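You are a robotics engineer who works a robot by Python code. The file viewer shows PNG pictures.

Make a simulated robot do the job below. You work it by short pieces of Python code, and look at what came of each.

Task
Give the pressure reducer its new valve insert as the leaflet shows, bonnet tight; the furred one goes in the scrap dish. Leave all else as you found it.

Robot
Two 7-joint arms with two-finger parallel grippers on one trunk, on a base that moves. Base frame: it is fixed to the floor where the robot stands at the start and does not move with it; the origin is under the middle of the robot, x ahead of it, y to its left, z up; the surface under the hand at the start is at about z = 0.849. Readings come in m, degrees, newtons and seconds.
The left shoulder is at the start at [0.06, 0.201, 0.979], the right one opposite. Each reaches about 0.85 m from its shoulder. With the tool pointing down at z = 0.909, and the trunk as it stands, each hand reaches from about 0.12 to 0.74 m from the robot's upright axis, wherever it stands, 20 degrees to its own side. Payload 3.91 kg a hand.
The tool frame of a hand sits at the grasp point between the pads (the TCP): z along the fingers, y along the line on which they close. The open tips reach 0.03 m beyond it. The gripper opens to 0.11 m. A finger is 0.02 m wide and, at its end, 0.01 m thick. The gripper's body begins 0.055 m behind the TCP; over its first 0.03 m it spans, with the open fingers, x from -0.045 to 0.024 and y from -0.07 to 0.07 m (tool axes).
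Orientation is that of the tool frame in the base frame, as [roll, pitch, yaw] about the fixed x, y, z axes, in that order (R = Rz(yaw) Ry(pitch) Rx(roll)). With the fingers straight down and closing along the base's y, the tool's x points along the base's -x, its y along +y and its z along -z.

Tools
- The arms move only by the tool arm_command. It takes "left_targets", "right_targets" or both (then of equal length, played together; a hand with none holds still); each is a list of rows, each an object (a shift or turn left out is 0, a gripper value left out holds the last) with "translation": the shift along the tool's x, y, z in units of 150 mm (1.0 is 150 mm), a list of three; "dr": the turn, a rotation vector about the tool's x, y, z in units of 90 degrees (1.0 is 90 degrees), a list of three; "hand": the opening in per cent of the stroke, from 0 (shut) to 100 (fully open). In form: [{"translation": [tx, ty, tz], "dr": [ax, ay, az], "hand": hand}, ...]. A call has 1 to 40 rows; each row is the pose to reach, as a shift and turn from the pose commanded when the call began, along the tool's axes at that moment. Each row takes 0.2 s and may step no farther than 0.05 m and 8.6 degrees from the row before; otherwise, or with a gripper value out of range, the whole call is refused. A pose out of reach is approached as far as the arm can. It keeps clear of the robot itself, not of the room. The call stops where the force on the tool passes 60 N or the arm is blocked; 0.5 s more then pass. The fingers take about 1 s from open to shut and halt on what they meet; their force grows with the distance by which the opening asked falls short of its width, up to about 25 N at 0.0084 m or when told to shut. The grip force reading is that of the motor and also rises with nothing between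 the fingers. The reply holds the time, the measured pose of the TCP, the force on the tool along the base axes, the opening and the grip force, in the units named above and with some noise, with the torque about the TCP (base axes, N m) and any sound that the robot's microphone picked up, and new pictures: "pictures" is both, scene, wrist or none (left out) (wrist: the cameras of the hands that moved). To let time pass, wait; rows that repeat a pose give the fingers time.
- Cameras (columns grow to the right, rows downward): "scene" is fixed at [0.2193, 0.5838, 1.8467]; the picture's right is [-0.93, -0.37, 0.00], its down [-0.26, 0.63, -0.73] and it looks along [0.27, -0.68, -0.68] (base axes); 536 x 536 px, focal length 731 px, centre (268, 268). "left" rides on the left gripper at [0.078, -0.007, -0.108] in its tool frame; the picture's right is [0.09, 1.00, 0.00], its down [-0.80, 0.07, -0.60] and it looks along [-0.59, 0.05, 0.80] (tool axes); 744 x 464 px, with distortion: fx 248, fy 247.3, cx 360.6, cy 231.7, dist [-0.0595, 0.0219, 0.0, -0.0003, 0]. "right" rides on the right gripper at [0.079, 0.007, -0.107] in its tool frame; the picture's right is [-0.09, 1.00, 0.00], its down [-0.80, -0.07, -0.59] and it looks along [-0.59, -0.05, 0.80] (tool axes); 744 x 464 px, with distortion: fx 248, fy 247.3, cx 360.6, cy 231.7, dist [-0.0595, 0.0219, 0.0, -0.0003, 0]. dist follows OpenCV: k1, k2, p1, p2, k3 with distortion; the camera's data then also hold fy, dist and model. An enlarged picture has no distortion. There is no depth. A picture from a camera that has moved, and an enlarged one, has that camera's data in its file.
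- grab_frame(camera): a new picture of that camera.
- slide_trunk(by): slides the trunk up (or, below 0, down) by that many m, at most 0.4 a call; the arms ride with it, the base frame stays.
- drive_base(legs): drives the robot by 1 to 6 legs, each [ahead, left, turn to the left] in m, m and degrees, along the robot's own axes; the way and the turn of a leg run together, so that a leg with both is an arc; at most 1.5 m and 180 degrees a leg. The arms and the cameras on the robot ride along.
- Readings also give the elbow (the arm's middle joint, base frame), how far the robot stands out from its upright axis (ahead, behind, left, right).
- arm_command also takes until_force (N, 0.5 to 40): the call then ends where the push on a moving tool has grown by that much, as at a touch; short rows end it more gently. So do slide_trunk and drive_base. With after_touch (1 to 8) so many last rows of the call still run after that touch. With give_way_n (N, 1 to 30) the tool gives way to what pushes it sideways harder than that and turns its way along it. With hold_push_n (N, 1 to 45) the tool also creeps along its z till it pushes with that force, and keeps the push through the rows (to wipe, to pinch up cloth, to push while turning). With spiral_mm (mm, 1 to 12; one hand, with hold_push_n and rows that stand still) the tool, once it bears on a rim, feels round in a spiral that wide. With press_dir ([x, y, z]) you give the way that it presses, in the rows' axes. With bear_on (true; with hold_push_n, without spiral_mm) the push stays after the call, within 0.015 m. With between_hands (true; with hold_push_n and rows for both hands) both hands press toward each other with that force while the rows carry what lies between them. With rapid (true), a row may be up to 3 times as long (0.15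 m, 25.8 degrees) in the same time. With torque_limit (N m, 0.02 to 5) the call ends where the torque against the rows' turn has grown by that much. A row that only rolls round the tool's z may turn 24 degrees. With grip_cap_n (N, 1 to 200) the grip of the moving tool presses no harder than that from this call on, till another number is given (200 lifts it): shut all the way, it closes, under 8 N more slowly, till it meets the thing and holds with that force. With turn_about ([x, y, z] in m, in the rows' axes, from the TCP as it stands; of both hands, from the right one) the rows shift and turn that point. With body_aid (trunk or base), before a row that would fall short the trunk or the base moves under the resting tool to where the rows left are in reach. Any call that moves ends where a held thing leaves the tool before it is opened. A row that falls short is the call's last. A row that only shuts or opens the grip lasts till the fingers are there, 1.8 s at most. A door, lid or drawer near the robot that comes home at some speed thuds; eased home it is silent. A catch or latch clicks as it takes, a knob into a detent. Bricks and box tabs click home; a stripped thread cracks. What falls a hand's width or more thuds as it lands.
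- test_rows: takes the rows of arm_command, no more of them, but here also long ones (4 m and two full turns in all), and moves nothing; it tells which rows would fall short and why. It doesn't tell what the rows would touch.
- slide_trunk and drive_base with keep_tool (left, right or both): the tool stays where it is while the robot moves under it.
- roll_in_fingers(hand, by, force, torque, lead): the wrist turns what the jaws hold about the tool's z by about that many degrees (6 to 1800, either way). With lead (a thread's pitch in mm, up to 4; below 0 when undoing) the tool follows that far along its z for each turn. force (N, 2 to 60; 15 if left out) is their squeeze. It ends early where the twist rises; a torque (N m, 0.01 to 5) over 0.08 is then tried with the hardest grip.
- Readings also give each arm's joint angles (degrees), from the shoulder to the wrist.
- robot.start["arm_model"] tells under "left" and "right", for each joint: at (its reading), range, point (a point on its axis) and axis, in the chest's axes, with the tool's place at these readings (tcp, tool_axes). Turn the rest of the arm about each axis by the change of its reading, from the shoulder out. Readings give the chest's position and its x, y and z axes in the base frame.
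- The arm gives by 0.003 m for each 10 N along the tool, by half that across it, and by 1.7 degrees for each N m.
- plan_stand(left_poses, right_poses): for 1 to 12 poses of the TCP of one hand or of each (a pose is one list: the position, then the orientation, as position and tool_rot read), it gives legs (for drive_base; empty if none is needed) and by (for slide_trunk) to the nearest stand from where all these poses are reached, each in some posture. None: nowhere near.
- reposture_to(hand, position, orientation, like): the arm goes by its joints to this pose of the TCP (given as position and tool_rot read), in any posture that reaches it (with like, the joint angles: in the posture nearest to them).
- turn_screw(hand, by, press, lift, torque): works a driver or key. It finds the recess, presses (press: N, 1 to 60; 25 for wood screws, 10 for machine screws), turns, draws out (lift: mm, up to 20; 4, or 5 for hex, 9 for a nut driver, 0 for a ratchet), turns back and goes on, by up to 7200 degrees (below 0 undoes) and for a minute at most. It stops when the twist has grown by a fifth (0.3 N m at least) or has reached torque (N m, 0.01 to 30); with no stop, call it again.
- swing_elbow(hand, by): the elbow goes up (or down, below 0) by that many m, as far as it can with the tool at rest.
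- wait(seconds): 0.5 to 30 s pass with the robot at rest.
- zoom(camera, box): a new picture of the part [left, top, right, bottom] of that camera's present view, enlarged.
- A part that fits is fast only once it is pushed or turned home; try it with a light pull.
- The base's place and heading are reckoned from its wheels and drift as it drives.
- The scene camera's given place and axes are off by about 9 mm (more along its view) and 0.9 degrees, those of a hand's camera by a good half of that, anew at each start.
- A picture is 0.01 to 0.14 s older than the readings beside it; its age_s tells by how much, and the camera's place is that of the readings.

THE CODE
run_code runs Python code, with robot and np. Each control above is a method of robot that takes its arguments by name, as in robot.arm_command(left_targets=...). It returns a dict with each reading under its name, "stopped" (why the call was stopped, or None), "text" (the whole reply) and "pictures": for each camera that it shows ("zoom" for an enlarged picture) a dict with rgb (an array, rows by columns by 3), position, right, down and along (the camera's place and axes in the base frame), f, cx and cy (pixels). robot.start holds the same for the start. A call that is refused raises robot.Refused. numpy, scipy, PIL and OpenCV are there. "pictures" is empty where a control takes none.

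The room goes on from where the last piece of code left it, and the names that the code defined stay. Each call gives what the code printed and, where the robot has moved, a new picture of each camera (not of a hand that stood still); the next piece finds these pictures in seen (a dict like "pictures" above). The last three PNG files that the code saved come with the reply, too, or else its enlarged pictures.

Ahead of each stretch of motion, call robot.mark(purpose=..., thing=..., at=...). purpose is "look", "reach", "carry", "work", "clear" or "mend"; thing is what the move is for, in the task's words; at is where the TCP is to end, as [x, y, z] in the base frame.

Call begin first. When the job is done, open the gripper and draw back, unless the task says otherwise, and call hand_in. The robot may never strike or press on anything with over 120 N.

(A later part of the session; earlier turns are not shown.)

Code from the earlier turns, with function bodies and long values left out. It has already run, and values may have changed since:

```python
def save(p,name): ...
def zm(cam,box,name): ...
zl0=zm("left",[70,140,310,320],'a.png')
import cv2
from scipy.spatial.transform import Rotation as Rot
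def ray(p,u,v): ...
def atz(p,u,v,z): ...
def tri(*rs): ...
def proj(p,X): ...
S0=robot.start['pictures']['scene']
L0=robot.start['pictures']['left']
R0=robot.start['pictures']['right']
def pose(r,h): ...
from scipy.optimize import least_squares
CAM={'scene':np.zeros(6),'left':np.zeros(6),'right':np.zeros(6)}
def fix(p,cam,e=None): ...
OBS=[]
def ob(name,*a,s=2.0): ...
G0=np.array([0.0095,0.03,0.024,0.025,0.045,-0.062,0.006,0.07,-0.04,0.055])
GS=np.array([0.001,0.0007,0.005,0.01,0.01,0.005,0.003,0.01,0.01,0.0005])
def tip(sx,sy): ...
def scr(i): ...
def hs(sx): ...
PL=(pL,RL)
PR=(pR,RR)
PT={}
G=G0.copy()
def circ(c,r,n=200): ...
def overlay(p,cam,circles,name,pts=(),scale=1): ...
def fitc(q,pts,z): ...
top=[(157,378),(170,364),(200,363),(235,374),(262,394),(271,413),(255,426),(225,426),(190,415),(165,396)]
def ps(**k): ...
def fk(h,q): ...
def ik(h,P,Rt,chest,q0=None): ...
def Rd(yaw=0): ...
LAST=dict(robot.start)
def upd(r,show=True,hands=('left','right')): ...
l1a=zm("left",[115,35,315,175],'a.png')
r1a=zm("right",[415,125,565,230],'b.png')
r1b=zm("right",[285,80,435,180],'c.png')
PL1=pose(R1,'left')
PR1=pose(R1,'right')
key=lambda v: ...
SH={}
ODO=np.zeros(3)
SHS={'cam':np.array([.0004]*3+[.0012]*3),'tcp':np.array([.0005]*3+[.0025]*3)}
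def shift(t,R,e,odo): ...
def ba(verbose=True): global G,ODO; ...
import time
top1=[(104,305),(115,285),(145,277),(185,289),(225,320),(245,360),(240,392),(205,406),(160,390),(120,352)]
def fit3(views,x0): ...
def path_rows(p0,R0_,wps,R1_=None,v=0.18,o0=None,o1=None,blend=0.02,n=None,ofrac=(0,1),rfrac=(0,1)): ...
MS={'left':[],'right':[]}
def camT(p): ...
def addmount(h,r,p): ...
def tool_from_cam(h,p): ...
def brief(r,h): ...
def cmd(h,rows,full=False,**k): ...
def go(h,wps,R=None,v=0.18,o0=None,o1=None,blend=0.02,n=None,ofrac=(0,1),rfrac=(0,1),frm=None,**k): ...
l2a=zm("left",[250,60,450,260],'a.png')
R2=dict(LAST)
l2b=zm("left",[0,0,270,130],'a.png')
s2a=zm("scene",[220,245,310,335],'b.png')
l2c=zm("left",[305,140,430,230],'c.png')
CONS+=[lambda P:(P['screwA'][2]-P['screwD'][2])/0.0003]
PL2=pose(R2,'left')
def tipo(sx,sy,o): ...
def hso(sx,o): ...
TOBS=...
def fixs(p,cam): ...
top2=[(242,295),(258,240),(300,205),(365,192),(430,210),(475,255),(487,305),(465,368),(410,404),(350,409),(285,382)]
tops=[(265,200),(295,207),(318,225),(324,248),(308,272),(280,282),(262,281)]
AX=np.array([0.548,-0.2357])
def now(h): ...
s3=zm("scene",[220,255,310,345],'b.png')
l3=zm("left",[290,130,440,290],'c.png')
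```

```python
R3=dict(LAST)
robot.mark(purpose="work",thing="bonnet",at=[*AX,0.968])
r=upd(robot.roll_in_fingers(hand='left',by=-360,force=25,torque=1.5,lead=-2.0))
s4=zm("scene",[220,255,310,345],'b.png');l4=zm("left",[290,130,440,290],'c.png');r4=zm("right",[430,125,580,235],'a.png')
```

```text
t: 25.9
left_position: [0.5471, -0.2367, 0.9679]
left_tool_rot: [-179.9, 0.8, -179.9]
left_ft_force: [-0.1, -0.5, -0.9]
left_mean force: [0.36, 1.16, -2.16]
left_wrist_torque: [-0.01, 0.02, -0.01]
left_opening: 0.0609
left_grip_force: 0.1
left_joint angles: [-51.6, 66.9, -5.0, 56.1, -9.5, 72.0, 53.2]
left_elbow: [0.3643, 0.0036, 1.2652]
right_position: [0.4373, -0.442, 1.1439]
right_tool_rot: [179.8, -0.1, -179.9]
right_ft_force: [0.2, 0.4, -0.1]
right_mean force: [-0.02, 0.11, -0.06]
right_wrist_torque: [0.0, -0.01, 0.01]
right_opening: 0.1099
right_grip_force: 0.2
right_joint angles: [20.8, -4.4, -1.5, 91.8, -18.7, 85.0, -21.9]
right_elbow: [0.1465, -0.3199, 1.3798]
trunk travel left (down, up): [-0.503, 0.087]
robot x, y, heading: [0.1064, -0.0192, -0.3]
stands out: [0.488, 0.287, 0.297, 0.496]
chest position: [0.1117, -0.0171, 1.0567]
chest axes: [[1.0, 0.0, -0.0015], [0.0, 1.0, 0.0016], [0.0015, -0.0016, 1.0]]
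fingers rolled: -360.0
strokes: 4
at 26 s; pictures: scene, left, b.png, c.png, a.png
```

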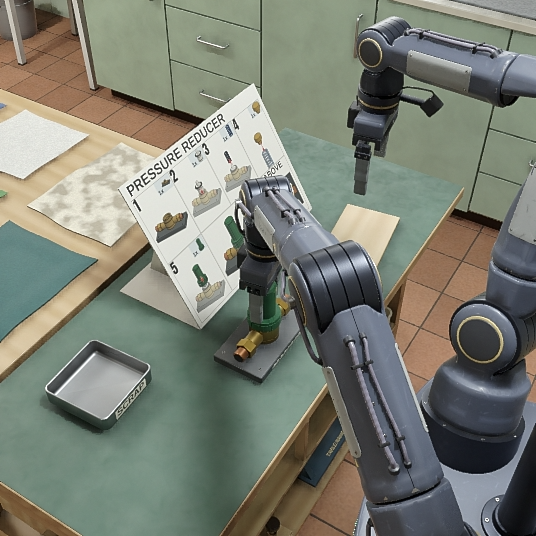

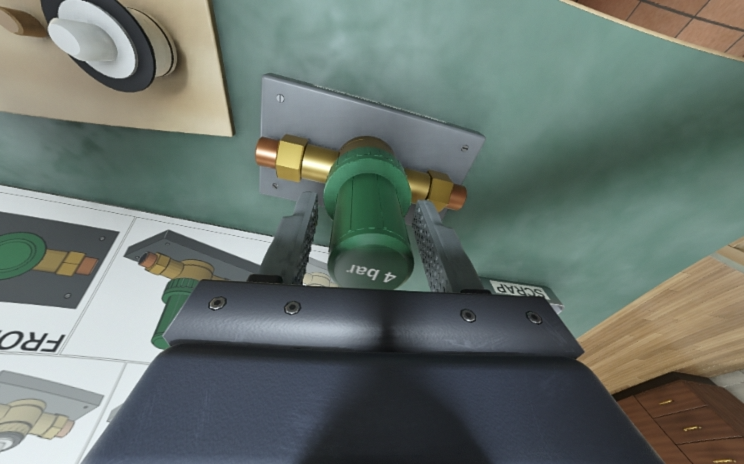

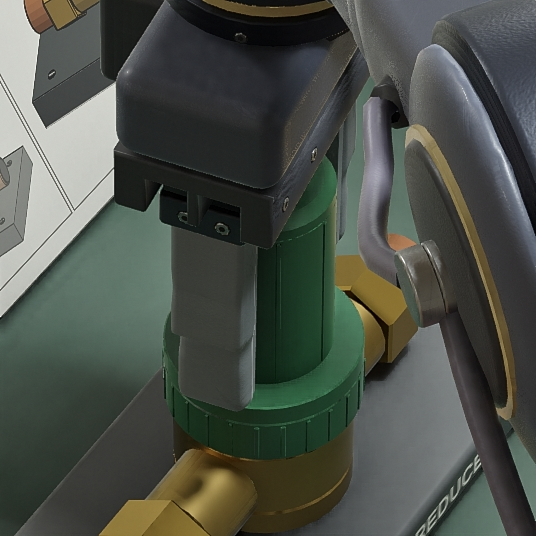

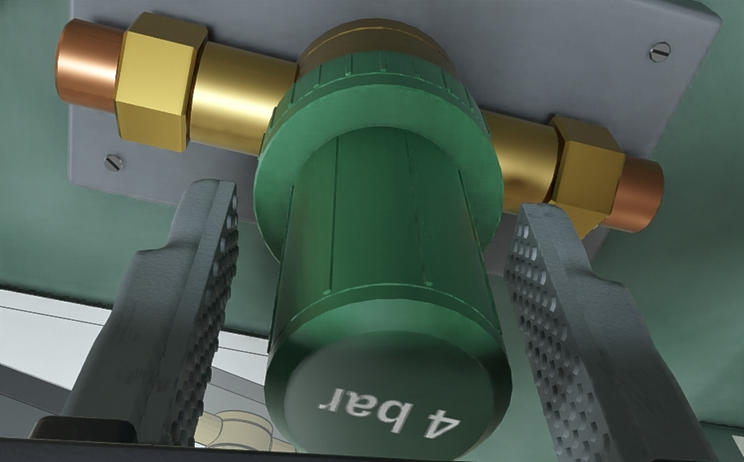

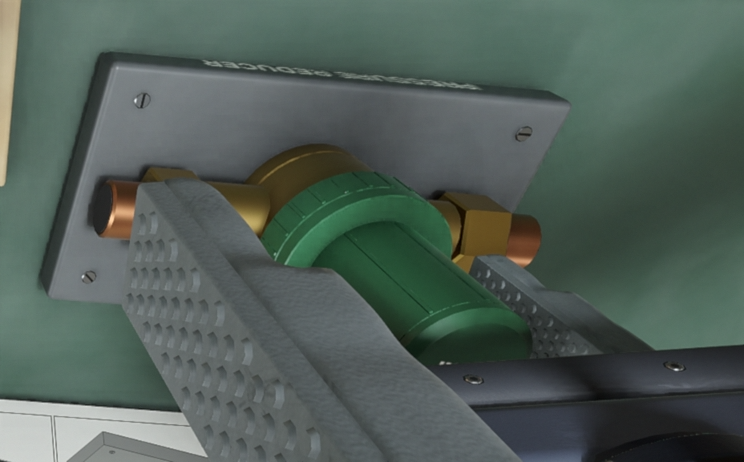

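```python
robot.mark(purpose="work",thing="bonnet",at=[*AX,0.975])
r=upd(robot.roll_in_fingers(hand='left',by=-1440,force=25,torque=1.5,lead=-2.0))
s5=zm("scene",[220,255,310,345],'b.png');l5=zm("left",[290,130,440,290],'c.png');r5=zm("right",[430,125,580,235],'a.png')
```

```text
t: 74.0
left_position: [0.5472, -0.2358, 0.9766]
left_tool_rot: [-179.2, -0.2, -58.1]
left_ft_force: [-0.3, -0.2, -0.3]
left_wrist_torque: [0.01, -0.01, 0.03]
left_opening: 0.0397
left_grip_force: 24.9
left_joint angles: [-63.1, 69.6, -31.2, 55.5, 15.4, 74.0, 162.7]
left_elbow: [0.3121, -0.0395, 1.2656]
right_position: [0.4374, -0.4419, 1.144]
right_tool_rot: [179.8, -0.1, -179.9]
right_ft_force: [0.0, 0.2, -0.3]
right_wrist_torque: [0.02, 0.03, -0.02]
right_opening: 0.1099
right_grip_force: 0.1
right_joint angles: [20.8, -4.3, -1.5, 91.8, -18.7, 85.0, -21.9]
right_elbow: [0.1479, -0.3216, 1.3782]
trunk travel left (down, up): [-0.503, 0.087]
robot x, y, heading: [0.1064, -0.0191, -0.3]
stands out: [0.505, 0.287, 0.295, 0.496]
chest position: [0.1116, -0.0172, 1.0566]
chest axes: [[1.0, 0.0002, -0.0014], [-0.0002, 1.0, 0.0017], [0.0014, -0.0017, 1.0]]
fingers rolled: -1200.0
strokes: 8
stopped: it has come off its thread and is still held
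at 74 s; pictures: scene, left, b.png, c.png, a.png
```

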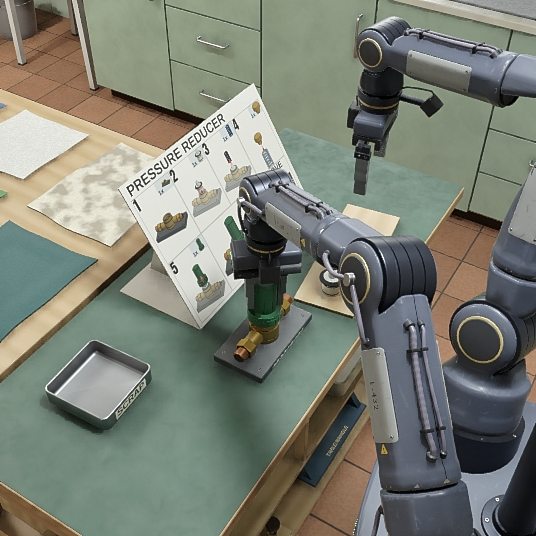

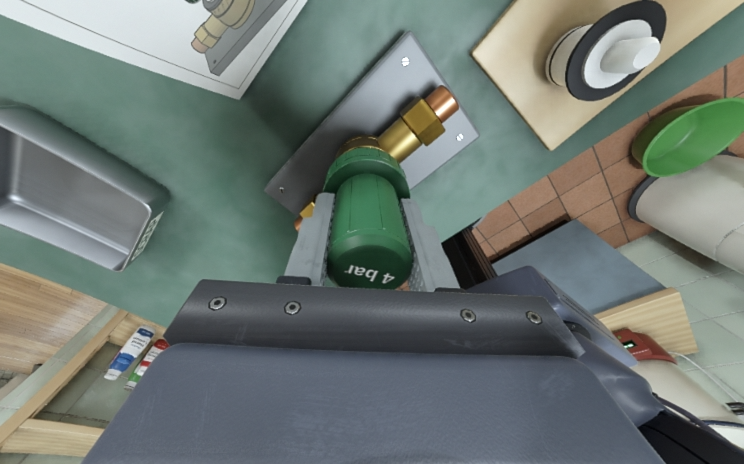

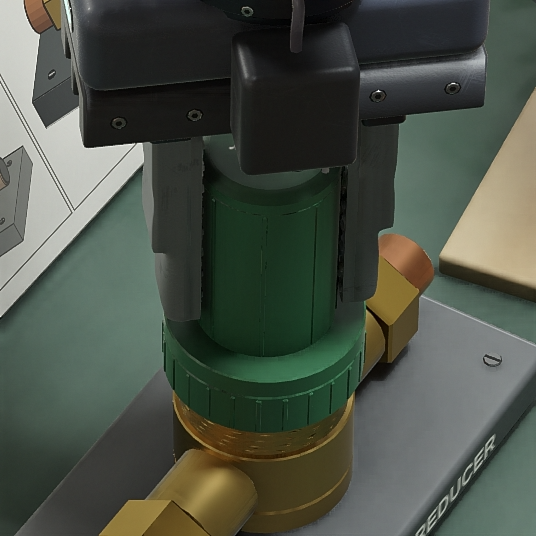

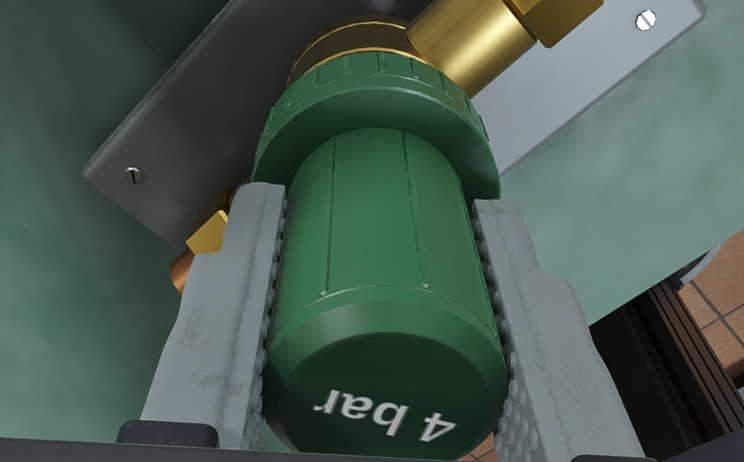

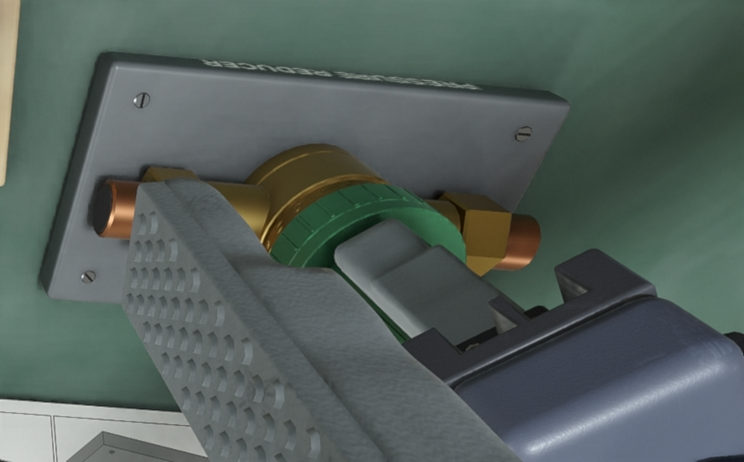

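```python
R5=dict(LAST);BON=now('left');print(BON)
robot.mark(purpose="carry",thing="bonnet",at=[*AX,1.078])
p0,R0_=BON
rows=path_rows(p0,R0_,[[*AX,1.0],[*AX,1.078]],Rd(120),v=0.07)
print(robot.test_rows(left_targets=rows)['text'])
r=cmd('left',rows)
s6=zm("scene",[220,255,310,345],'b.png');l6=zm("left",[290,90,440,240],'c.png');r6=zm("right",[430,125,580,235],'a.png')
```

```text
(array([ 0.5472, -0.2353,  0.9768]), array([[ 0.529 , -0.8485,  0.0134],
       [-0.8486, -0.529 ,  0.004 ],
       [ 0.0037, -0.0135, -0.9999]]))
every row is in reach
t 76.8 left [0.5487, -0.2365, 1.0775] [-179.8, 0.1, -60.2] F [0.0, 0.7, -2.1] T [0.0, 0.02, 0.03] open 0.0397 grip 25.0 stopped None
  > left joints allow a turn about the tool's z of: [350.0, -10.0]
   by cam [ 0.5473 -0.2363  1.0779] [-179.82    0.16  -60.17]
at 77 s; pictures: scene, left, b.png, c.png, a.png
```

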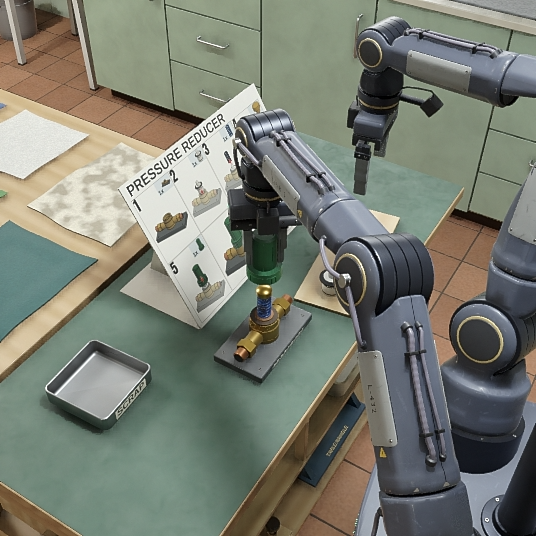

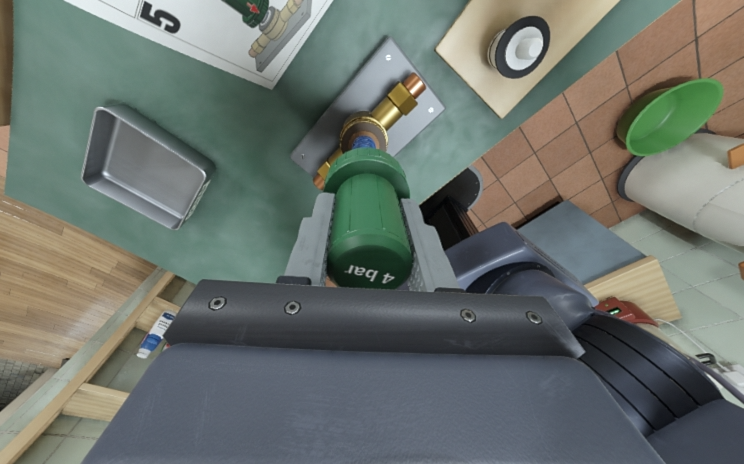

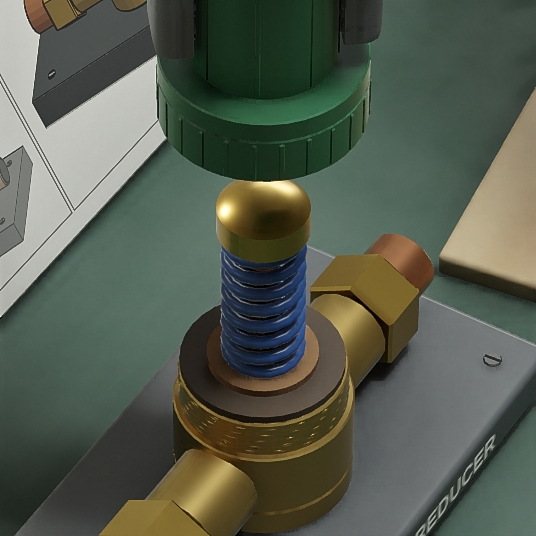

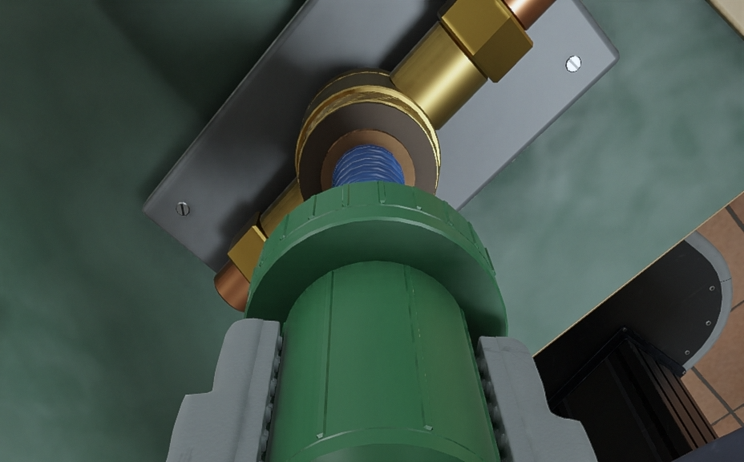

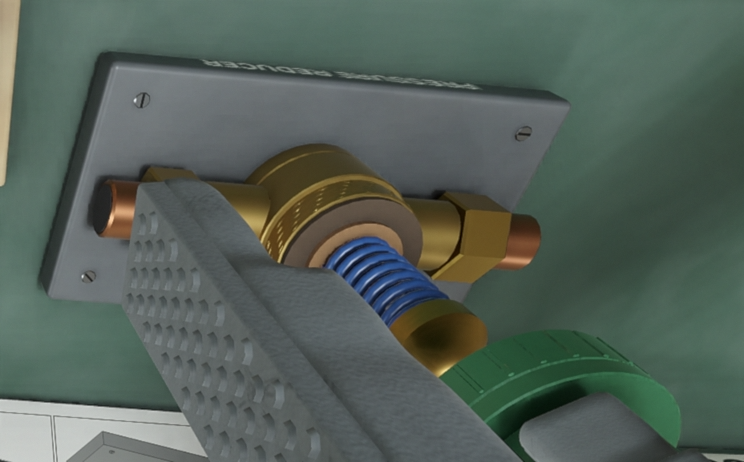

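```python
R6=dict(LAST);BON_UP=now('left')
ob('screwD',('left',l6,484,-60)) if False else None
ob('screwA',('left',l6,573.5,64),('left',l5,646,20),('scene',s6,492,359));ob('screwB',('left',l6,183,209),('left',l5,134,175))
ob('screwC',('left',l3,663,58),('left',l4,659,52));ob('screwD',('left',l3,109,169),('left',l4,114,163))
PL5=pose(R5,'left');PL3=pose(R3,'left');PL6=pose(R6,'left')
for i,(u,v) in enumerate([(120,123),(195,115),(379,96),(453,88)]): TOBS.append(('scene',s5,u,v,PL5,(lambda i:lambda g:scr(i)(g)*[-1,1,1])(i),2))
TOBS+=[('scene',s3,276,216,PL3,scr(3),2),('scene',s3,304,167,PL3,scr(2),2),('scene',s3,175,232,PL3,hso(-1,.062),2),('scene',s3,212,242,PL3,hso(1,.062),2)]
ba();print(np.mean([PT['screw'+c] for c in 'ABCD'],0))
def zr_on_axis(q,pts,ax):
    s=least_squares(lambda x:np.linalg.norm(np.array([atz(q,u,v,x[0]) for u,v in pts])[:,:2]-ax,axis=1)-x[1],[0.93,0.02],x_scale=.001);return s.x,np.abs(s.fun).max()
q=fixs(s6,'scene');ax=np.mean([PT['screw'+c] for c in 'ABCD'],0)[:2]
print('disc',zr_on_axis(q,[(179,358),(190,386),(222,408),(262,416),(305,407),(336,385),(346,356),(335,327),(195,323)],ax))
print('plate',zr_on_axis(q,[(207,352),(220,377),(262,390),(305,377),(319,352)],ax))
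s=least_squares(lambda x:np.linalg.norm(np.array([atz(q,u,v,x[0]) for u,v in [(216,208),(228,229),(263,240),(298,230),(311,208),(230,186),(297,186)]])[:,:2]-ax,axis=1)-x[1],[0.98,0.013],x_scale=.001);print('cap top',s.x,s.fun)
s=least_squares(lambda x:np.linalg.norm(np.array([atz(q,u,v,x[0]) for u,v in [(217,232),(230,253),(263,263),(297,254),(310,232)]])[:,:2]-ax,axis=1)-x[1],[0.97,0.013],x_scale=.001);print('cap bottom',s.x,s.fun)
print('new disc',fitc(fixs(r1b,'right'),[(448,278),(470,220),(530,190),(585,213),(605,265),(580,325),(520,353),(466,328)],0.8935))
print('new plate',fitc(fixs(r1b,'right'),[(473,280),(490,240),(530,221),(568,237),(581,272),(565,313),(524,332),(485,314)],0.8965))
print('ring out',fitc(fixs(r1b,'right'),[(87,276),(100,243),(130,230),(160,243),(171,273),(158,305),(130,318),(99,306)],0.869),'in',fitc(fixs(r1b,'right'),[(105,274),(130,249),(154,273),(129,299)],0.868))
print('peg',fitc(fixs(r1b,'right'),[(291,266),(308,248),(325,265),(307,283)],0.8695))
ld=zm("left",[60,85,240,240],'a.png')
```

```text
scene [ 1.2183 -4.1534 -3.6571] [ 0.0534  0.3183 -0.2944] sd [2.2 2.3 2.2] [0.1  0.11 0.09]
left [-4.045  -5.881  -1.3778] [0.03   0.0643 0.3504] sd [0.5 0.7 1. ] [0.15 0.1  0.1 ]
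right [3.0928 7.0597 7.3513] [-0.3389  0.1329 -0.4165] sd [0.8 0.9 1.1] [0.15 0.12 0.12]
g [ 0.0096  0.03    0.0231  0.0253  0.046  -0.0637  0.0056  0.0726 -0.0493
  0.0557] odo [-0.0005 -0.      0.    ]
bc1 [ 0.4151 -0.348   0.8562] [0.8 0.9 1.4]
bc2 [ 0.5339 -0.3512  0.8563] [0.8 0.9 1.4]
bc3 [ 0.4075 -0.6678  0.8562] [1.3 1.8 1.5]
insdisc [ 0.4729 -0.3944  0.8944] [0.6 0.6 1.5]
instop [ 0.4732 -0.3944  0.9177] [0.5 0.6 1.2]
lf1 [ 0.7136 -0.333   0.975 ] [1.8 2.4 2.3]
lf2 [ 0.6342 -0.4899  0.8867] [2.1 4.5 3.6]
lf3 [ 0.6455 -0.4666  0.8977] [2.1 4.2 3.5]
peg [ 0.4716 -0.4645  0.8711] [0.7 0.8 1.4]
ring [ 0.4697 -0.5244  0.8695] [0.7 0.9 1.4]
screwA [ 0.4989 -0.3037  0.8693] [0.5 0.5 1. ]
screwB [ 0.5966 -0.1675  0.8693] [0.5 0.5 1.1]
screwC [ 0.5235 -0.1553  0.8693] [0.5 0.5 1.1]
screwD [ 0.572  -0.3161  0.8693] [0.6 0.6 1.1]
tc [ 0.3019 -0.8421  0.8487] [1.4 6.9 4.9]
cam [ 0.2471 -0.4195  1.1725] [ 0.1 -0.2  0. ] [-0.03 -0.01  0.01]
cam [ 0.3588 -0.4359  1.2526] [ 0.   0.2 -0. ] [0.02 0.   0.01]
cam [ 0.367  -0.0437  1.1295] [0.5 0.1 0.3] [ 0.02 -0.05  0.  ]
cam [ 0.4688 -0.2441  1.0759] [-0.1  0.4 -0.1] [0.03 0.01 0.  ]
cam [ 0.4688 -0.2424  1.1461] [ 0.1 -0.4 -0.3] [ 0.   -0.03  0.  ]
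cam [ 0.4711 -0.242   1.0723] [ 0.1 -0.1 -0. ] [-0.01 -0.01  0.  ]
cam [ 0.4792 -0.0583  1.2086] [-0.3 -0.   0.1] [-0.01  0.04 -0.03]
cam [ 0.591  -0.3006  1.1861] [ 0.4  0.1 -0. ] [ 0.02 -0.05 -0.01]
cam [ 0.5923 -0.2974  1.0858] [-0.1 -0.5  0. ] [-0.04  0.01  0.01]
tcp [ 0.3258 -0.4264  1.0648] [-0.   0.2  0. ] [ 0.06  0.03 -0.02]
tcp [ 0.4373 -0.4421  1.1438] [-0. -0.  0.] [-0.03  0.02 -0.02]
tcp [ 0.445  -0.0364  1.0212] [-0.5 -0.2 -0.2] [-0.07  0.02 -0.03]
tcp [ 0.5449 -0.2362  1.0366] [0.7 0.3 0.3] [ 0.03  0.03 -0.04]
tcp [ 0.5472 -0.2358  0.9766] [-0.3 -0.3  0.2] [ 0.03 -0.02  0.01]
tcp [ 0.5494 -0.2353  0.9638] [-0.4  0.1 -0.3] [-0.02 -0.03  0.02]
tcp [ 0.5558 -0.0518  1.101 ] [ 0.   0.1 -0.1] [-0.   -0.01 -0.  ]
big res: [('left', 'insdisc', [3.3, 6.4])]
[ 0.5478 -0.2356  0.8693]
disc (array([0.9179, 0.0244]), np.float64(0.0006198313268489346))
plate (array([0.9205, 0.0166]), np.float64(0.0004612579612527333))
cap top [0.979  0.0132] [ 0.0006  0.0003 -0.0003 -0.0002 -0.      0.     -0.0004]
cap bottom [0.97   0.0134] [ 0.0003  0.0002 -0.0001 -0.     -0.0003]
new disc (array([ 0.4737, -0.3942,  0.0247]), np.float64(0.00026996423568711667))
new plate (array([ 0.4739, -0.3942,  0.0168]), np.float64(9.515589580101277e-05))
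ring out (array([ 0.4701, -0.5247,  0.0144]), np.float64(0.0011923950741656534)) in (array([ 0.4702, -0.5247,  0.0083]), np.float64(1.2522372104788876e-06))
peg (array([ 0.4719, -0.4643,  0.0057]), np.float64(9.757384600632586e-06))
at 77 s; pictures: a.png
```

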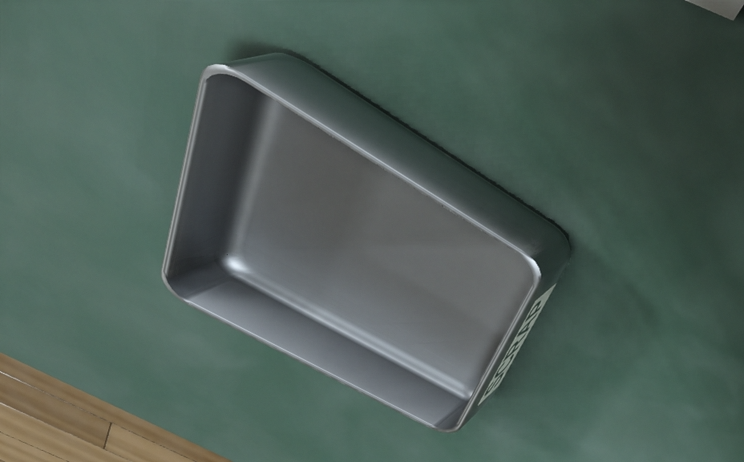

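```python
AX=np.array([0.5478,-0.2356])
robot.mark(purpose="carry",thing="bonnet",at=[0.52,0.21,0.99])
p0,R0_=now('left')
rows=path_rows(p0,R0_,[[0.54,-0.1,1.078],[0.52,0.21,0.99]],Rd(120),v=0.2,blend=0.08)
t=robot.test_rows(left_targets=rows)['text'];print(t)
if 'every row' in t:
    r=cmd('left',rows);print(r['left_joint angles'],r['left_elbow'])
    robot.mark(purpose="reach",thing="spring cap",at=[*AX,1.001])
    r=go('right',[[AX[0]-0.005,AX[1]-0.01,1.07],[*AX,1.03]],Rd(0),o0=0.11,o1=0.045,blend=0.03)
    s7=zm("scene",[220,245,310,335],'b.png');r7=zm("right",[260,70,460,250],'a.png')
    overlay(r7,'right',[([*AX,0.979],0.0133),([*AX,0.918],0.0245)],'c.png',[PT['screw'+c] for c in 'ABCD'])
```

```text
every row is in reach
t 81.5 left [0.5181, 0.2095, 0.9884] [179.9, 0.1, -60.0] F [-0.5, -0.9, -1.1] T [0.0, 0.0, -0.01] open 0.0397 grip 24.9 stopped None
  > left joints allow a turn about the tool's z of: [310.0, -110.0]
   by cam [0.5187 0.2099 0.9883] [179.83   0.02 -59.98]
[-42.6, 23.0, -47.7, 110.2, -4.0, 53.0, 119.7] [0.2683, 0.2096, 1.3815]
t 85.0 right [0.5455, -0.2375, 1.0308] [-180.0, 0.0, 179.8] F [0.2, 0.2, 0.6] T [0.01, -0.01, 0.01] open 0.0448 grip 0.1 stopped None
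  > right joints allow a turn about the tool's z of: [160.0, -220.0]
   by cam [ 0.5464 -0.2362  1.03  ] [-179.97    0.09  179.8 ]
at 85 s; pictures: scene, right, left, b.png, a.png, c.png
```

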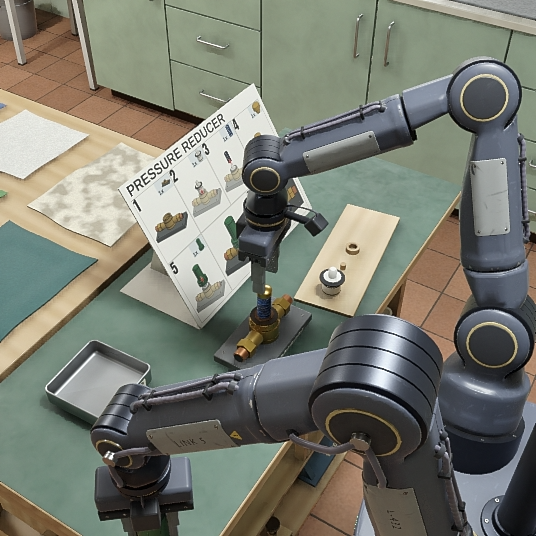

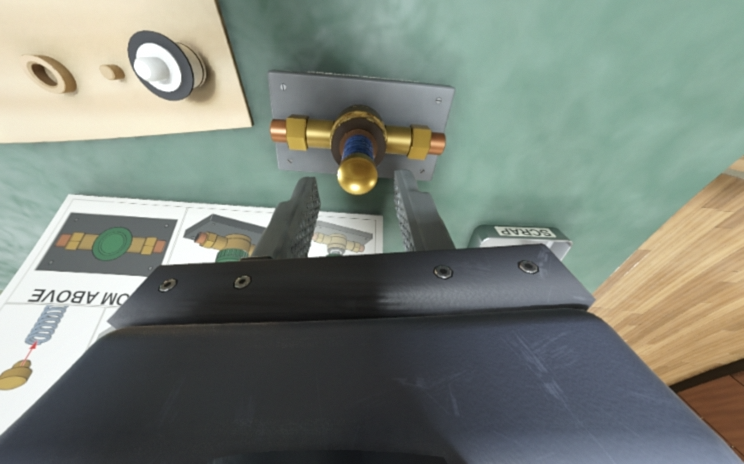

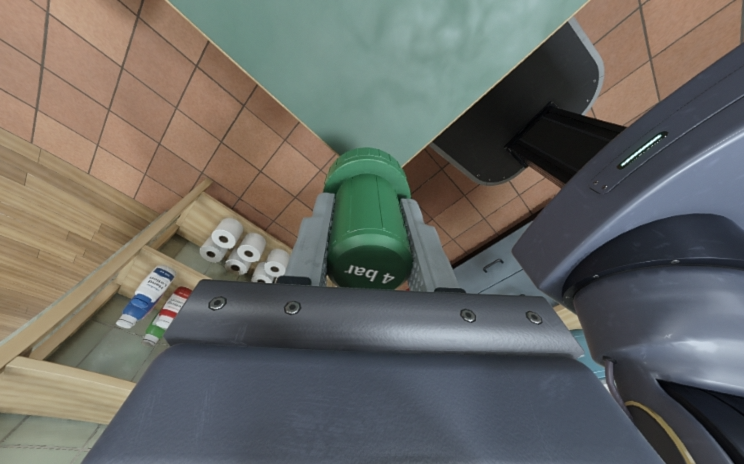

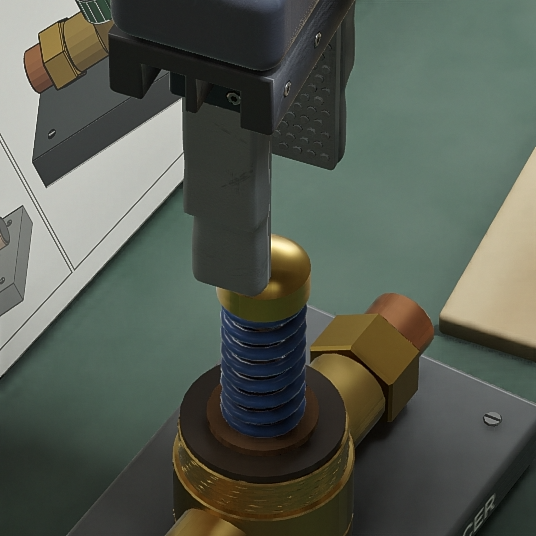

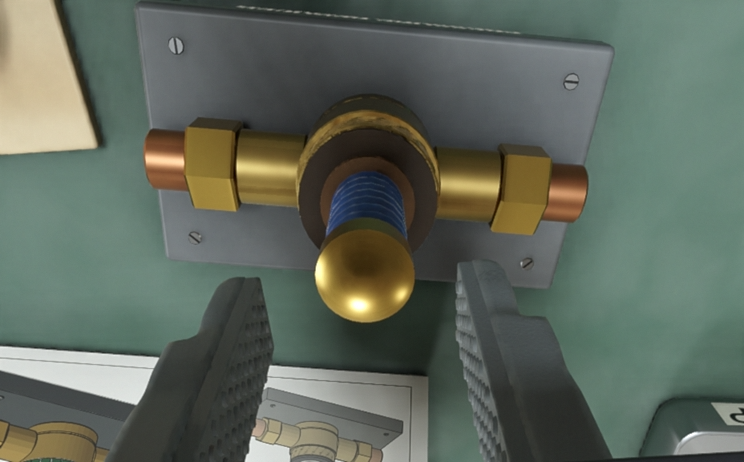

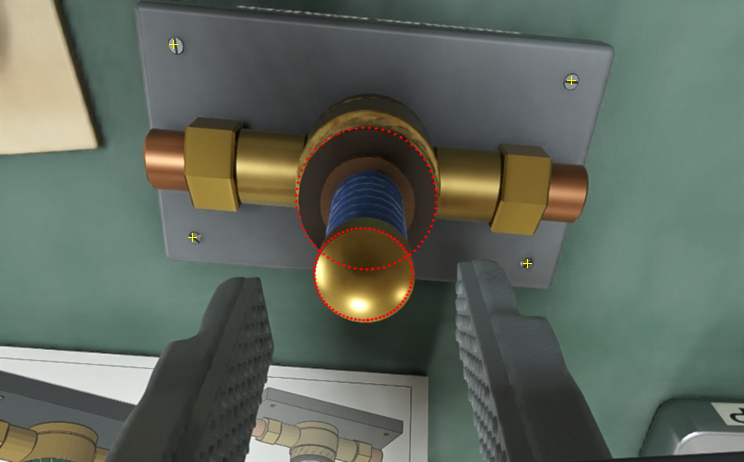

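```python
R7=dict(LAST);PR7=pose(R7,'right')
ob('screwA',('right',r7,176,46));ob('screwC',('right',r7,571.5,82));ob('screwD',('right',r7,195,238));ob('screwB',('right',r7,527,264))
TOBS+=[('scene',s7,334,170,PR7,tipo(1,-1,.0448),3),('scene',s7,288,89,PR7,scr(3),2),('scene',s7,318,40,PR7,scr(2),2),('scene',s7,234,98,PR7,hso(1,.0448),2),
('right',r7,259,277,PR7,tipo(1,-1,.0448),3),('right',r7,458,263,PR7,tipo(1,1,.0448),3)]
r7b=zm("right",[0,10,260,140],'c.png');s7b=zm("scene",[295,220,385,310],'d.png')
robot.mark(purpose="reach",thing="spring cap",at=[*AX,1.001])
r=go('right',[[*AX,1.018],[*AX,1.0008]],Rd(0),v=0.06,o0=0.045,o1=0.038)
s8=zm("scene",[220,245,310,335],'b.png');r8=zm("right",[290,130,420,230],'a.png')
```

```text
t 86.1 right [0.548, -0.2357, 1.0006] [-180.0, -0.2, -179.7] F [0.8, -0.4, 0.7] T [-0.01, 0.0, 0.03] open 0.0379 grip 0.0 stopped None
  > right joints allow a turn about the tool's z of: [160.0, -220.0]
   by cam [ 0.5484 -0.2346  1.0008] [ 179.94   -0.18 -179.75]
at 86 s; pictures: scene, right, d.png, b.png, a.png
```

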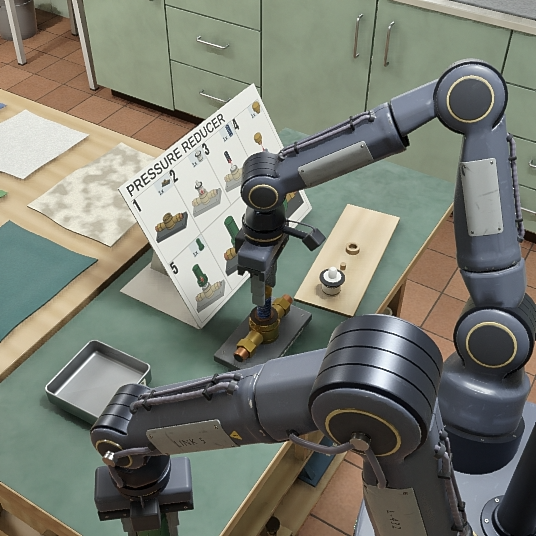

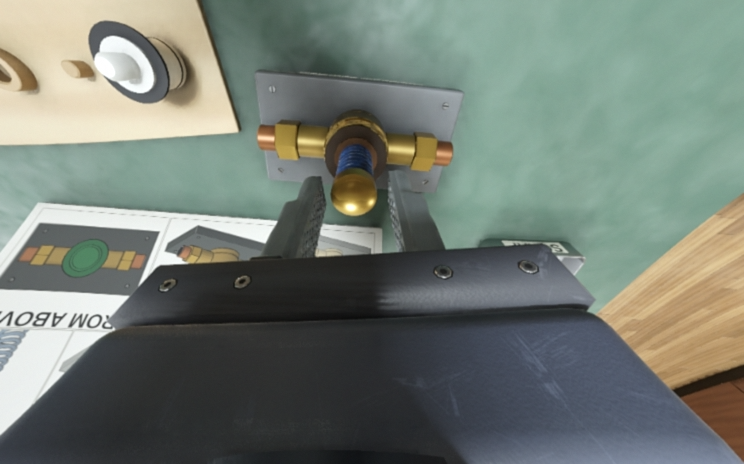

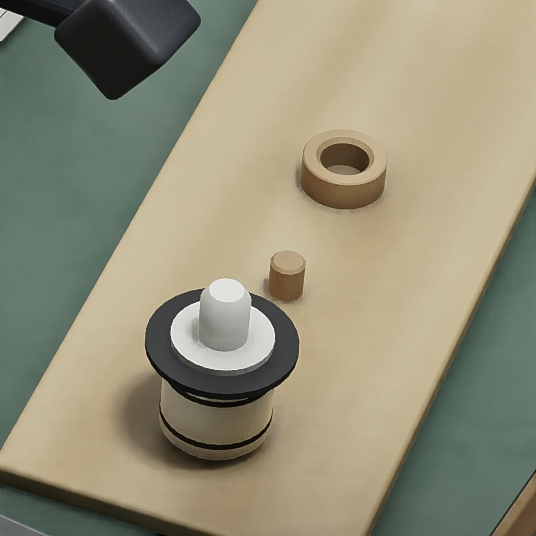

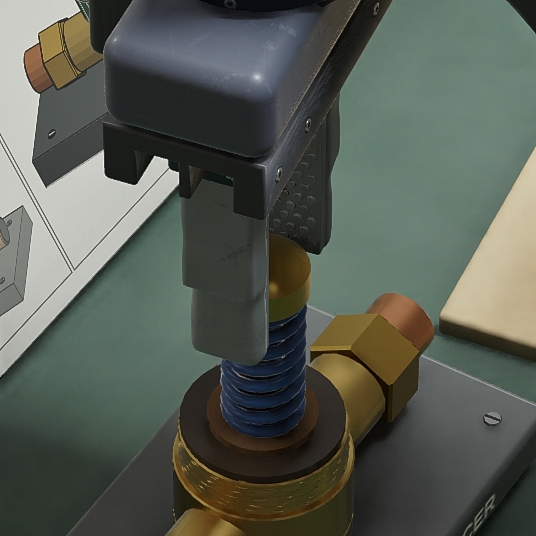

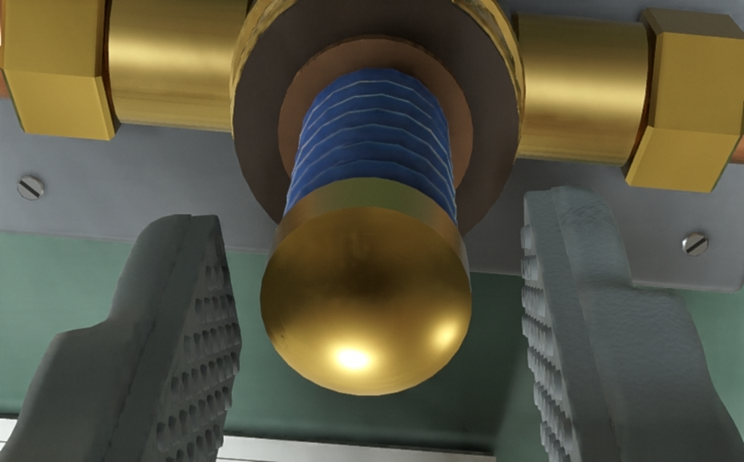

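```python
R8=dict(LAST);PR8=pose(R8,'right')
ob('screwD',('right',r8,31,188));ob('screwB',('right',r8,695,244))
ob('ring',('scene',s7b,344.5,153));ob('peg',('scene',s7b,287.5,262));ob('instop',('scene',s7b,226,290))
TOBS+=[('scene',s8,319,254,PR8,tipo(1,-1,.038),3),('scene',s8,279,174,PR8,scr(3),2),('scene',s8,308,125,PR8,scr(2),2)]
r=cmd('right',[{"hand":0}],grip_cap_n=12)
CAP_G=now('right');print(CAP_G[0])
r9=zm("right",[290,130,420,230],'a.png')
robot.mark(purpose="carry",thing="spring cap",at=[0.470,-0.5245,0.900])
r=go('right',[[*AX,1.035]],Rd(0),v=0.06)
s10=zm("scene",[220,235,310,325],'b.png');r10=zm("right",[290,130,420,230],'c.png')
```

```text
t 87.2 right [0.5492, -0.2337, 1.0017] [180.0, -0.3, -179.8] F [-0.6, 0.1, -0.9] T [-0.01, 0.02, 0.01] open 0.0258 grip 11.5 stopped None
  > right joints allow a turn about the tool's z of: [160.0, -220.0]
   by cam [ 0.548  -0.236   1.0003] [ 179.91   -0.35 -179.75]
[ 0.5486 -0.2348  1.001 ]
t 88.5 right [0.5463, -0.235, 1.0349] [-179.8, 0.1, -179.7] F [0.0, 0.0, -1.5] T [0.01, -0.02, 0.01] open 0.0258 grip 11.9 stopped None
  > right joints allow a turn about the tool's z of: [160.0, -220.0]
   by cam [ 0.548  -0.2352  1.0353] [-179.74    0.18 -179.83]
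at 89 s; pictures: scene, right, a.png, b.png, c.png
```

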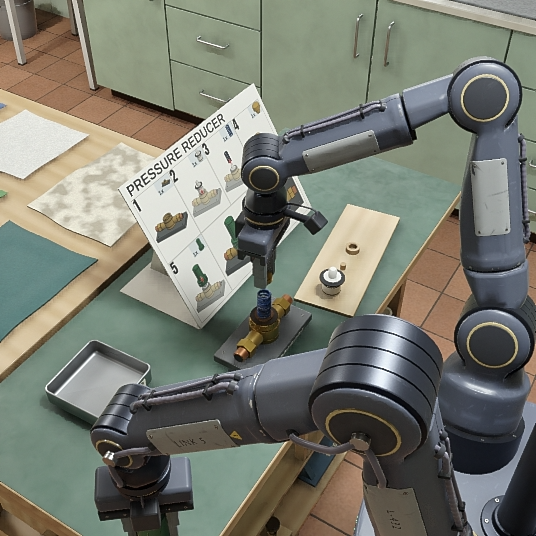

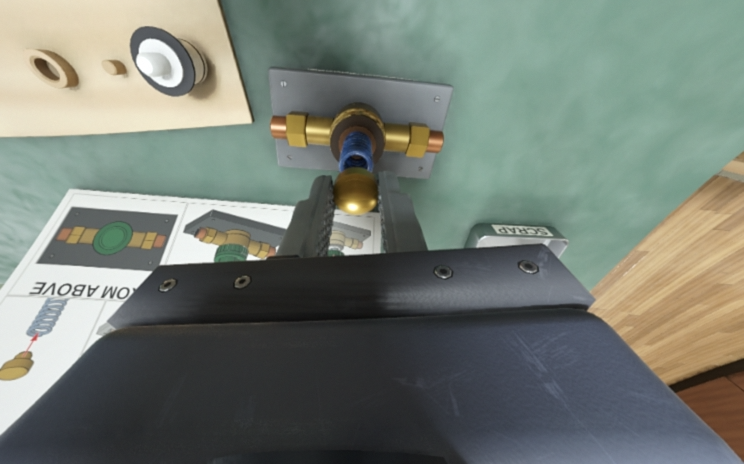

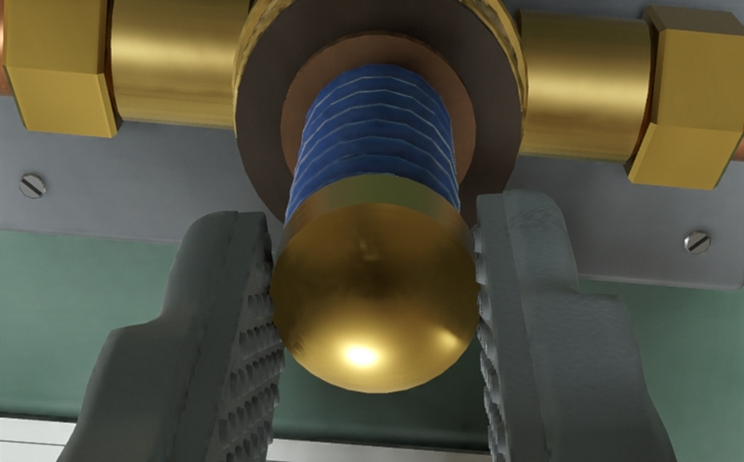

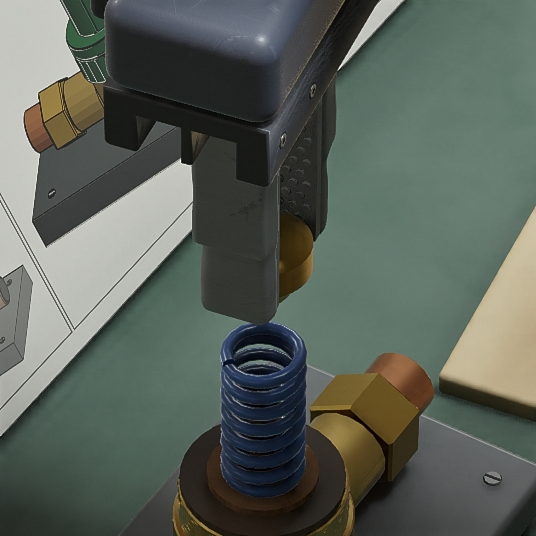

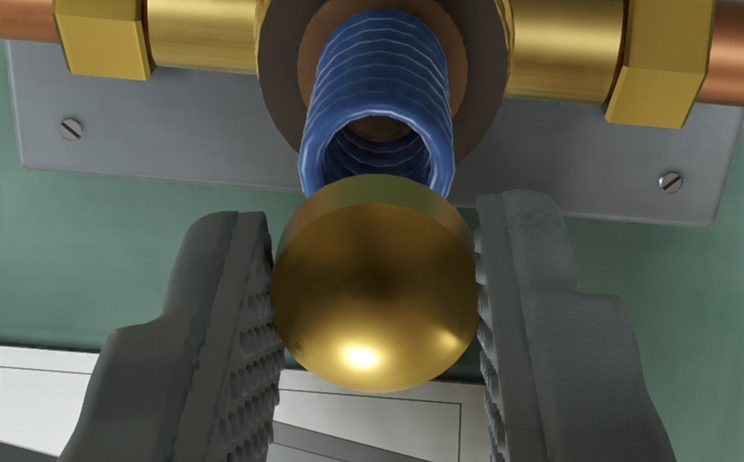

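```python
R10=dict(LAST);PR10=pose(R10,'right')
ob('screwD',('right',r10,71,129));ob('screwB',('right',r10,671,182))
TOBS+=[('scene',s10,283,139,PR10,scr(3),2),('scene',s10,313,91,PR10,scr(2),2),('scene',s10,314,241,PR10,tipo(1,-1,.0258),4)]
SHOTS=[('left',L0,PL),('right',R0,PR),('left',l1a,PL1),('right',r1a,PR1),('left',l2a,PL2),('left',l3,PL3),('left',l4,None),('left',l5,PL5),('left',l6,PL6),('right',r7,PR7),('right',r8,PR8),('right',r10,PR10)]
def nommount(h):
    t=np.mean([m[0] for m in MS[h]],0);R=Rot.from_matrix([m[1] for m in MS[h]]).mean().as_matrix()
    return -R.T@t,R.T     # camera in the tool frame
def prior(h,p,P):
    t,R=tool_from_cam(h,p)
    if P is not None: t=(t*2+P[0])/3;R=Rot.from_matrix([R,P[1]]).mean().as_matrix()
    return t,R
rv=lambda v:cv2.Rodrigues(np.asarray(v,float))[0]
def camat(h,p,T,e=None,M=None):
    e=CAM[h] if e is None else e;c,A=nommount(h) if M is None else M
    c=c+A@e[:3];A=T[1]@A@rv(e[3:]);q=dict(p);q['position']=T[0]+T[1]@c;q['right'],q['down'],q['along']=A.T;return q
SE={}
def ba(verbose=True):
    global G,ODO
    names=sorted({o[4] for o in OBS});cams=['scene','left','right'];M={h:nommount(h) for h in cams[1:]}
    for n in names:
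        if n not in PT: PT[n]=tri(*[ray(fix(o[1],o[0]),o[2],o[3]) for o in OBS if o[4]==n])[0]
    idx={};PRI=[prior(*s) for s in SHOTS]
    for i,(h,p,P) in enumerate(SHOTS):
        idx[key(p['position'])]=i;SE.setdefault(i,np.zeros(6))
        if P is not None: idx[key(P[0])]=i
    sig={'scene':np.array([.007,.007,.012,.012,.012,.012]),'left':np.array([.005]*3+[.007]*3),'right':np.array([.005]*3+[.007]*3)}
    x0=np.concatenate([CAM[c] for c in cams]+[G,ODO]+[PT[n] for n in names]+[SE[i] for i in range(len(SHOTS))]);o2=31+3*len(names)
    def unpack(x): return {c:x[6*i:6*i+6] for i,c in enumerate(cams)},x[18:28],x[28:31],{n:x[31+3*i:34+3*i] for i,n in enumerate(names)},x[o2:].reshape(-1,6)
    oi=[None if o[0]=='scene' else idx[key(o[1]['position'])] for o in OBS];ti=[idx[key(o[4][0])] for o in TOBS]
    def res(x):
        E,g,odo,P,H=unpack(x);r=[];T=[];C=[]
        for i,(t,R) in enumerate(PRI):
            t=t+H[i,:3];R=rv(H[i,3:])@R
            if i<2: Z=rv([0,0,odo[2]]);t=Z@t+[odo[0],odo[1],0];R=Z@R
            T.append((t,R));h=SHOTS[i][0];C.append(camat(h,{},(t,R),E[h],M[h]))
        q=fix(S0,'scene',E['scene']);SC={a:q[a] for a in ('position','right','down','along')}
        for (c,p,u,v,n,s),i in zip(OBS,oi): r+=list((proj({**p,**(SC if i is None else C[i])},P[n])[0]-[u,v])/s)
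        for (c,p,u,v,_,fn,s),i in zip(TOBS,ti): r+=list((proj({**p,**(SC if c=='scene' else C[i])},T[i][0]+T[i][1]@fn(g))[0]-[u,v])/s)
        r=[a*1.6 for a in r]
        for c in cams: r+=list(E[c]/sig[c])
        r+=list((H/np.array([.0005]*3+[.0012]*3)).ravel())
        r+=list((g-G0)/GS); r+=[f(P) for f in CONS]; r+=list(odo/[.002,.002,.004])
        return np.array(r)
    so=least_squares(res,x0,x_scale=0.001,loss='soft_l1',f_scale=2.0,max_nfev=12)
    E,G,ODO,P,H=unpack(so.x);CAM.update(E);PT.update(P)
    for i in range(len(SHOTS)): SE[i]=H[i]
    if verbose:
        for c in cams: print(c,E[c][:3]*1e3,np.degrees(E[c][3:]))
        print('g',G,'odo',ODO)
        for n in ('ring','peg','instop','bc2'): print(n,P[n])
        print('axis',np.mean([P['screw'+c] for c in 'ABCD'],0))
        for i,s in enumerate(SHOTS): print(s[0],PRI[i][0]+H[i,:3],np.round(H[i,:3]*1e3,1),np.round(np.degrees(H[i,3:]),2))
        r=res(so.x)/1.6
        print('big res:',[(o[0],o[4] if i<len(OBS) else i-len(OBS),np.round(r[2*i:2*i+2]*o[-1],1).tolist()) for i,o in enumerate(OBS+TOBS) if np.abs(r[2*i:2*i+2]).max()>1.0])
def shotpose(i):
    i%=len(SHOTS);t,R=prior(*SHOTS[i]);return t+SE[i][:3],rv(SE[i][3:])@R
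t0=time.time();ba();print(time.time()-t0)
T=shotpose(-1);q=camat('right',r10,T)
capo=[(271,290),(295,235),(372,203),(450,232),(479,295),(452,362),(378,392),(300,362)]
for dz in (-0.021,-0.022,-0.023):
    c,_=fitc(q,capo,T[0][2]+dz);print(dz,c[:2]-T[0][:2],c[2],_)
```

```text
scene [ 1.7283 -3.8437 -4.583 ] [ 0.0824  0.2999 -0.3252]
left [-4.4482 -5.6579 -2.0141] [0.0031 0.1064 0.3443]
right [2.4736 7.034  6.5489] [-0.3307  0.1695 -0.4987]
g [ 0.0097  0.03    0.0232  0.0254  0.0461 -0.064   0.0055  0.0725 -0.0495
  0.0559] odo [-0.0004 -0.      0.0003]
ring [ 0.47   -0.5246  0.8702]
peg [ 0.4717 -0.4647  0.8714]
instop [ 0.4733 -0.3946  0.9182]
bc2 [ 0.5339 -0.3514  0.8568]
axis [ 0.5477 -0.2358  0.8696]
left [ 0.4442 -0.0367  1.0211] [-0.1  0.1  0. ] [-0.05 -0.02 -0.01]
right [ 0.3255 -0.4265  1.065 ] [ 0.1 -0.1  0.1] [-0. -0. -0.]
left [ 0.5558 -0.0518  1.1007] [-0.3 -0.1  0.3] [ 0.03  0.03 -0.03]
right [ 0.4372 -0.4423  1.1443] [ 0.4  0.3 -0.2] [-0.03 -0.02 -0.02]
left [ 0.5458 -0.2361  1.0371] [ 0.3 -0.3 -0.1] [-0.01 -0.03  0.01]
left [ 0.5488 -0.2355  0.9633] [ 0.1  0.2 -0.6] [-0.03  0.01  0.  ]
left [ 0.5474 -0.2368  0.9682] [-0.1  0.7 -0.4] [ 0.03  0.01 -0.  ]
left [ 0.5468 -0.2362  0.977 ] [-0.5 -1.   0.2] [ 0.01 -0.03  0.  ]
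left [ 0.5479 -0.2363  1.0778] [0.2 0.1 0. ] [ 0.01 -0.01  0.  ]
right [ 0.5461 -0.2364  1.0308] [0.2 0.1 0.4] [ 0.02  0.02 -0.01]
right [ 0.5479 -0.2348  1.001 ] [-0.3 -0.2  0.1] [-0.    0.03 -0.  ]
right [ 0.5475 -0.235   1.0352] [0.  0.1 0. ] [ 0.01 -0.02  0.01]
big res: [('left', 'insdisc', [2.5, 5.1]), ('scene', 'ring', [0.6, 2.7])]
4.017345905303955
-0.021 [-0.0002 -0.0001] 0.013364982465764366 0.0001540212612145299
-0.022 [ 0.0003 -0.0001] 0.01347013788485014 0.00015523309775446192
-0.023 [ 0.0009 -0.0002] 0.01357529330393591 0.00015644493429425518
at 89 s; pictures: none, as the robot has not moved
```

```python
AX=np.array([0.5477,-0.2358]);RING=PT['ring'][:2].copy();PEG=PT['peg'][:2].copy()
robot.mark(purpose="carry",thing="spring cap",at=[*RING,0.901])
r=go('right',[[*RING,1.01],[*RING,0.925]],Rd(0),blend=0.05,frm=shotpose(-1))
R11=dict(LAST);PR11=pose(R11,'right')
s11=zm("scene",[305,185,395,275],'b.png');r11=zm("right",[290,110,420,220],'a.png');r11b=zm("right",[390,90,640,240],'c.png')
```

```text
t 92.5 right [0.4701, -0.5257, 0.9235] [-179.9, 0.1, 179.7] F [-0.6, 0.2, -0.3] T [0.01, 0.0, 0.03] open 0.0258 grip 11.7 stopped None
  > right joints allow a turn about the tool's z of: [260.0, -150.0]
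   by cam [ 0.4685 -0.5261  0.9224] [-179.96    0.06  179.71]
at 93 s; pictures: scene, right, b.png, a.png, c.png
```

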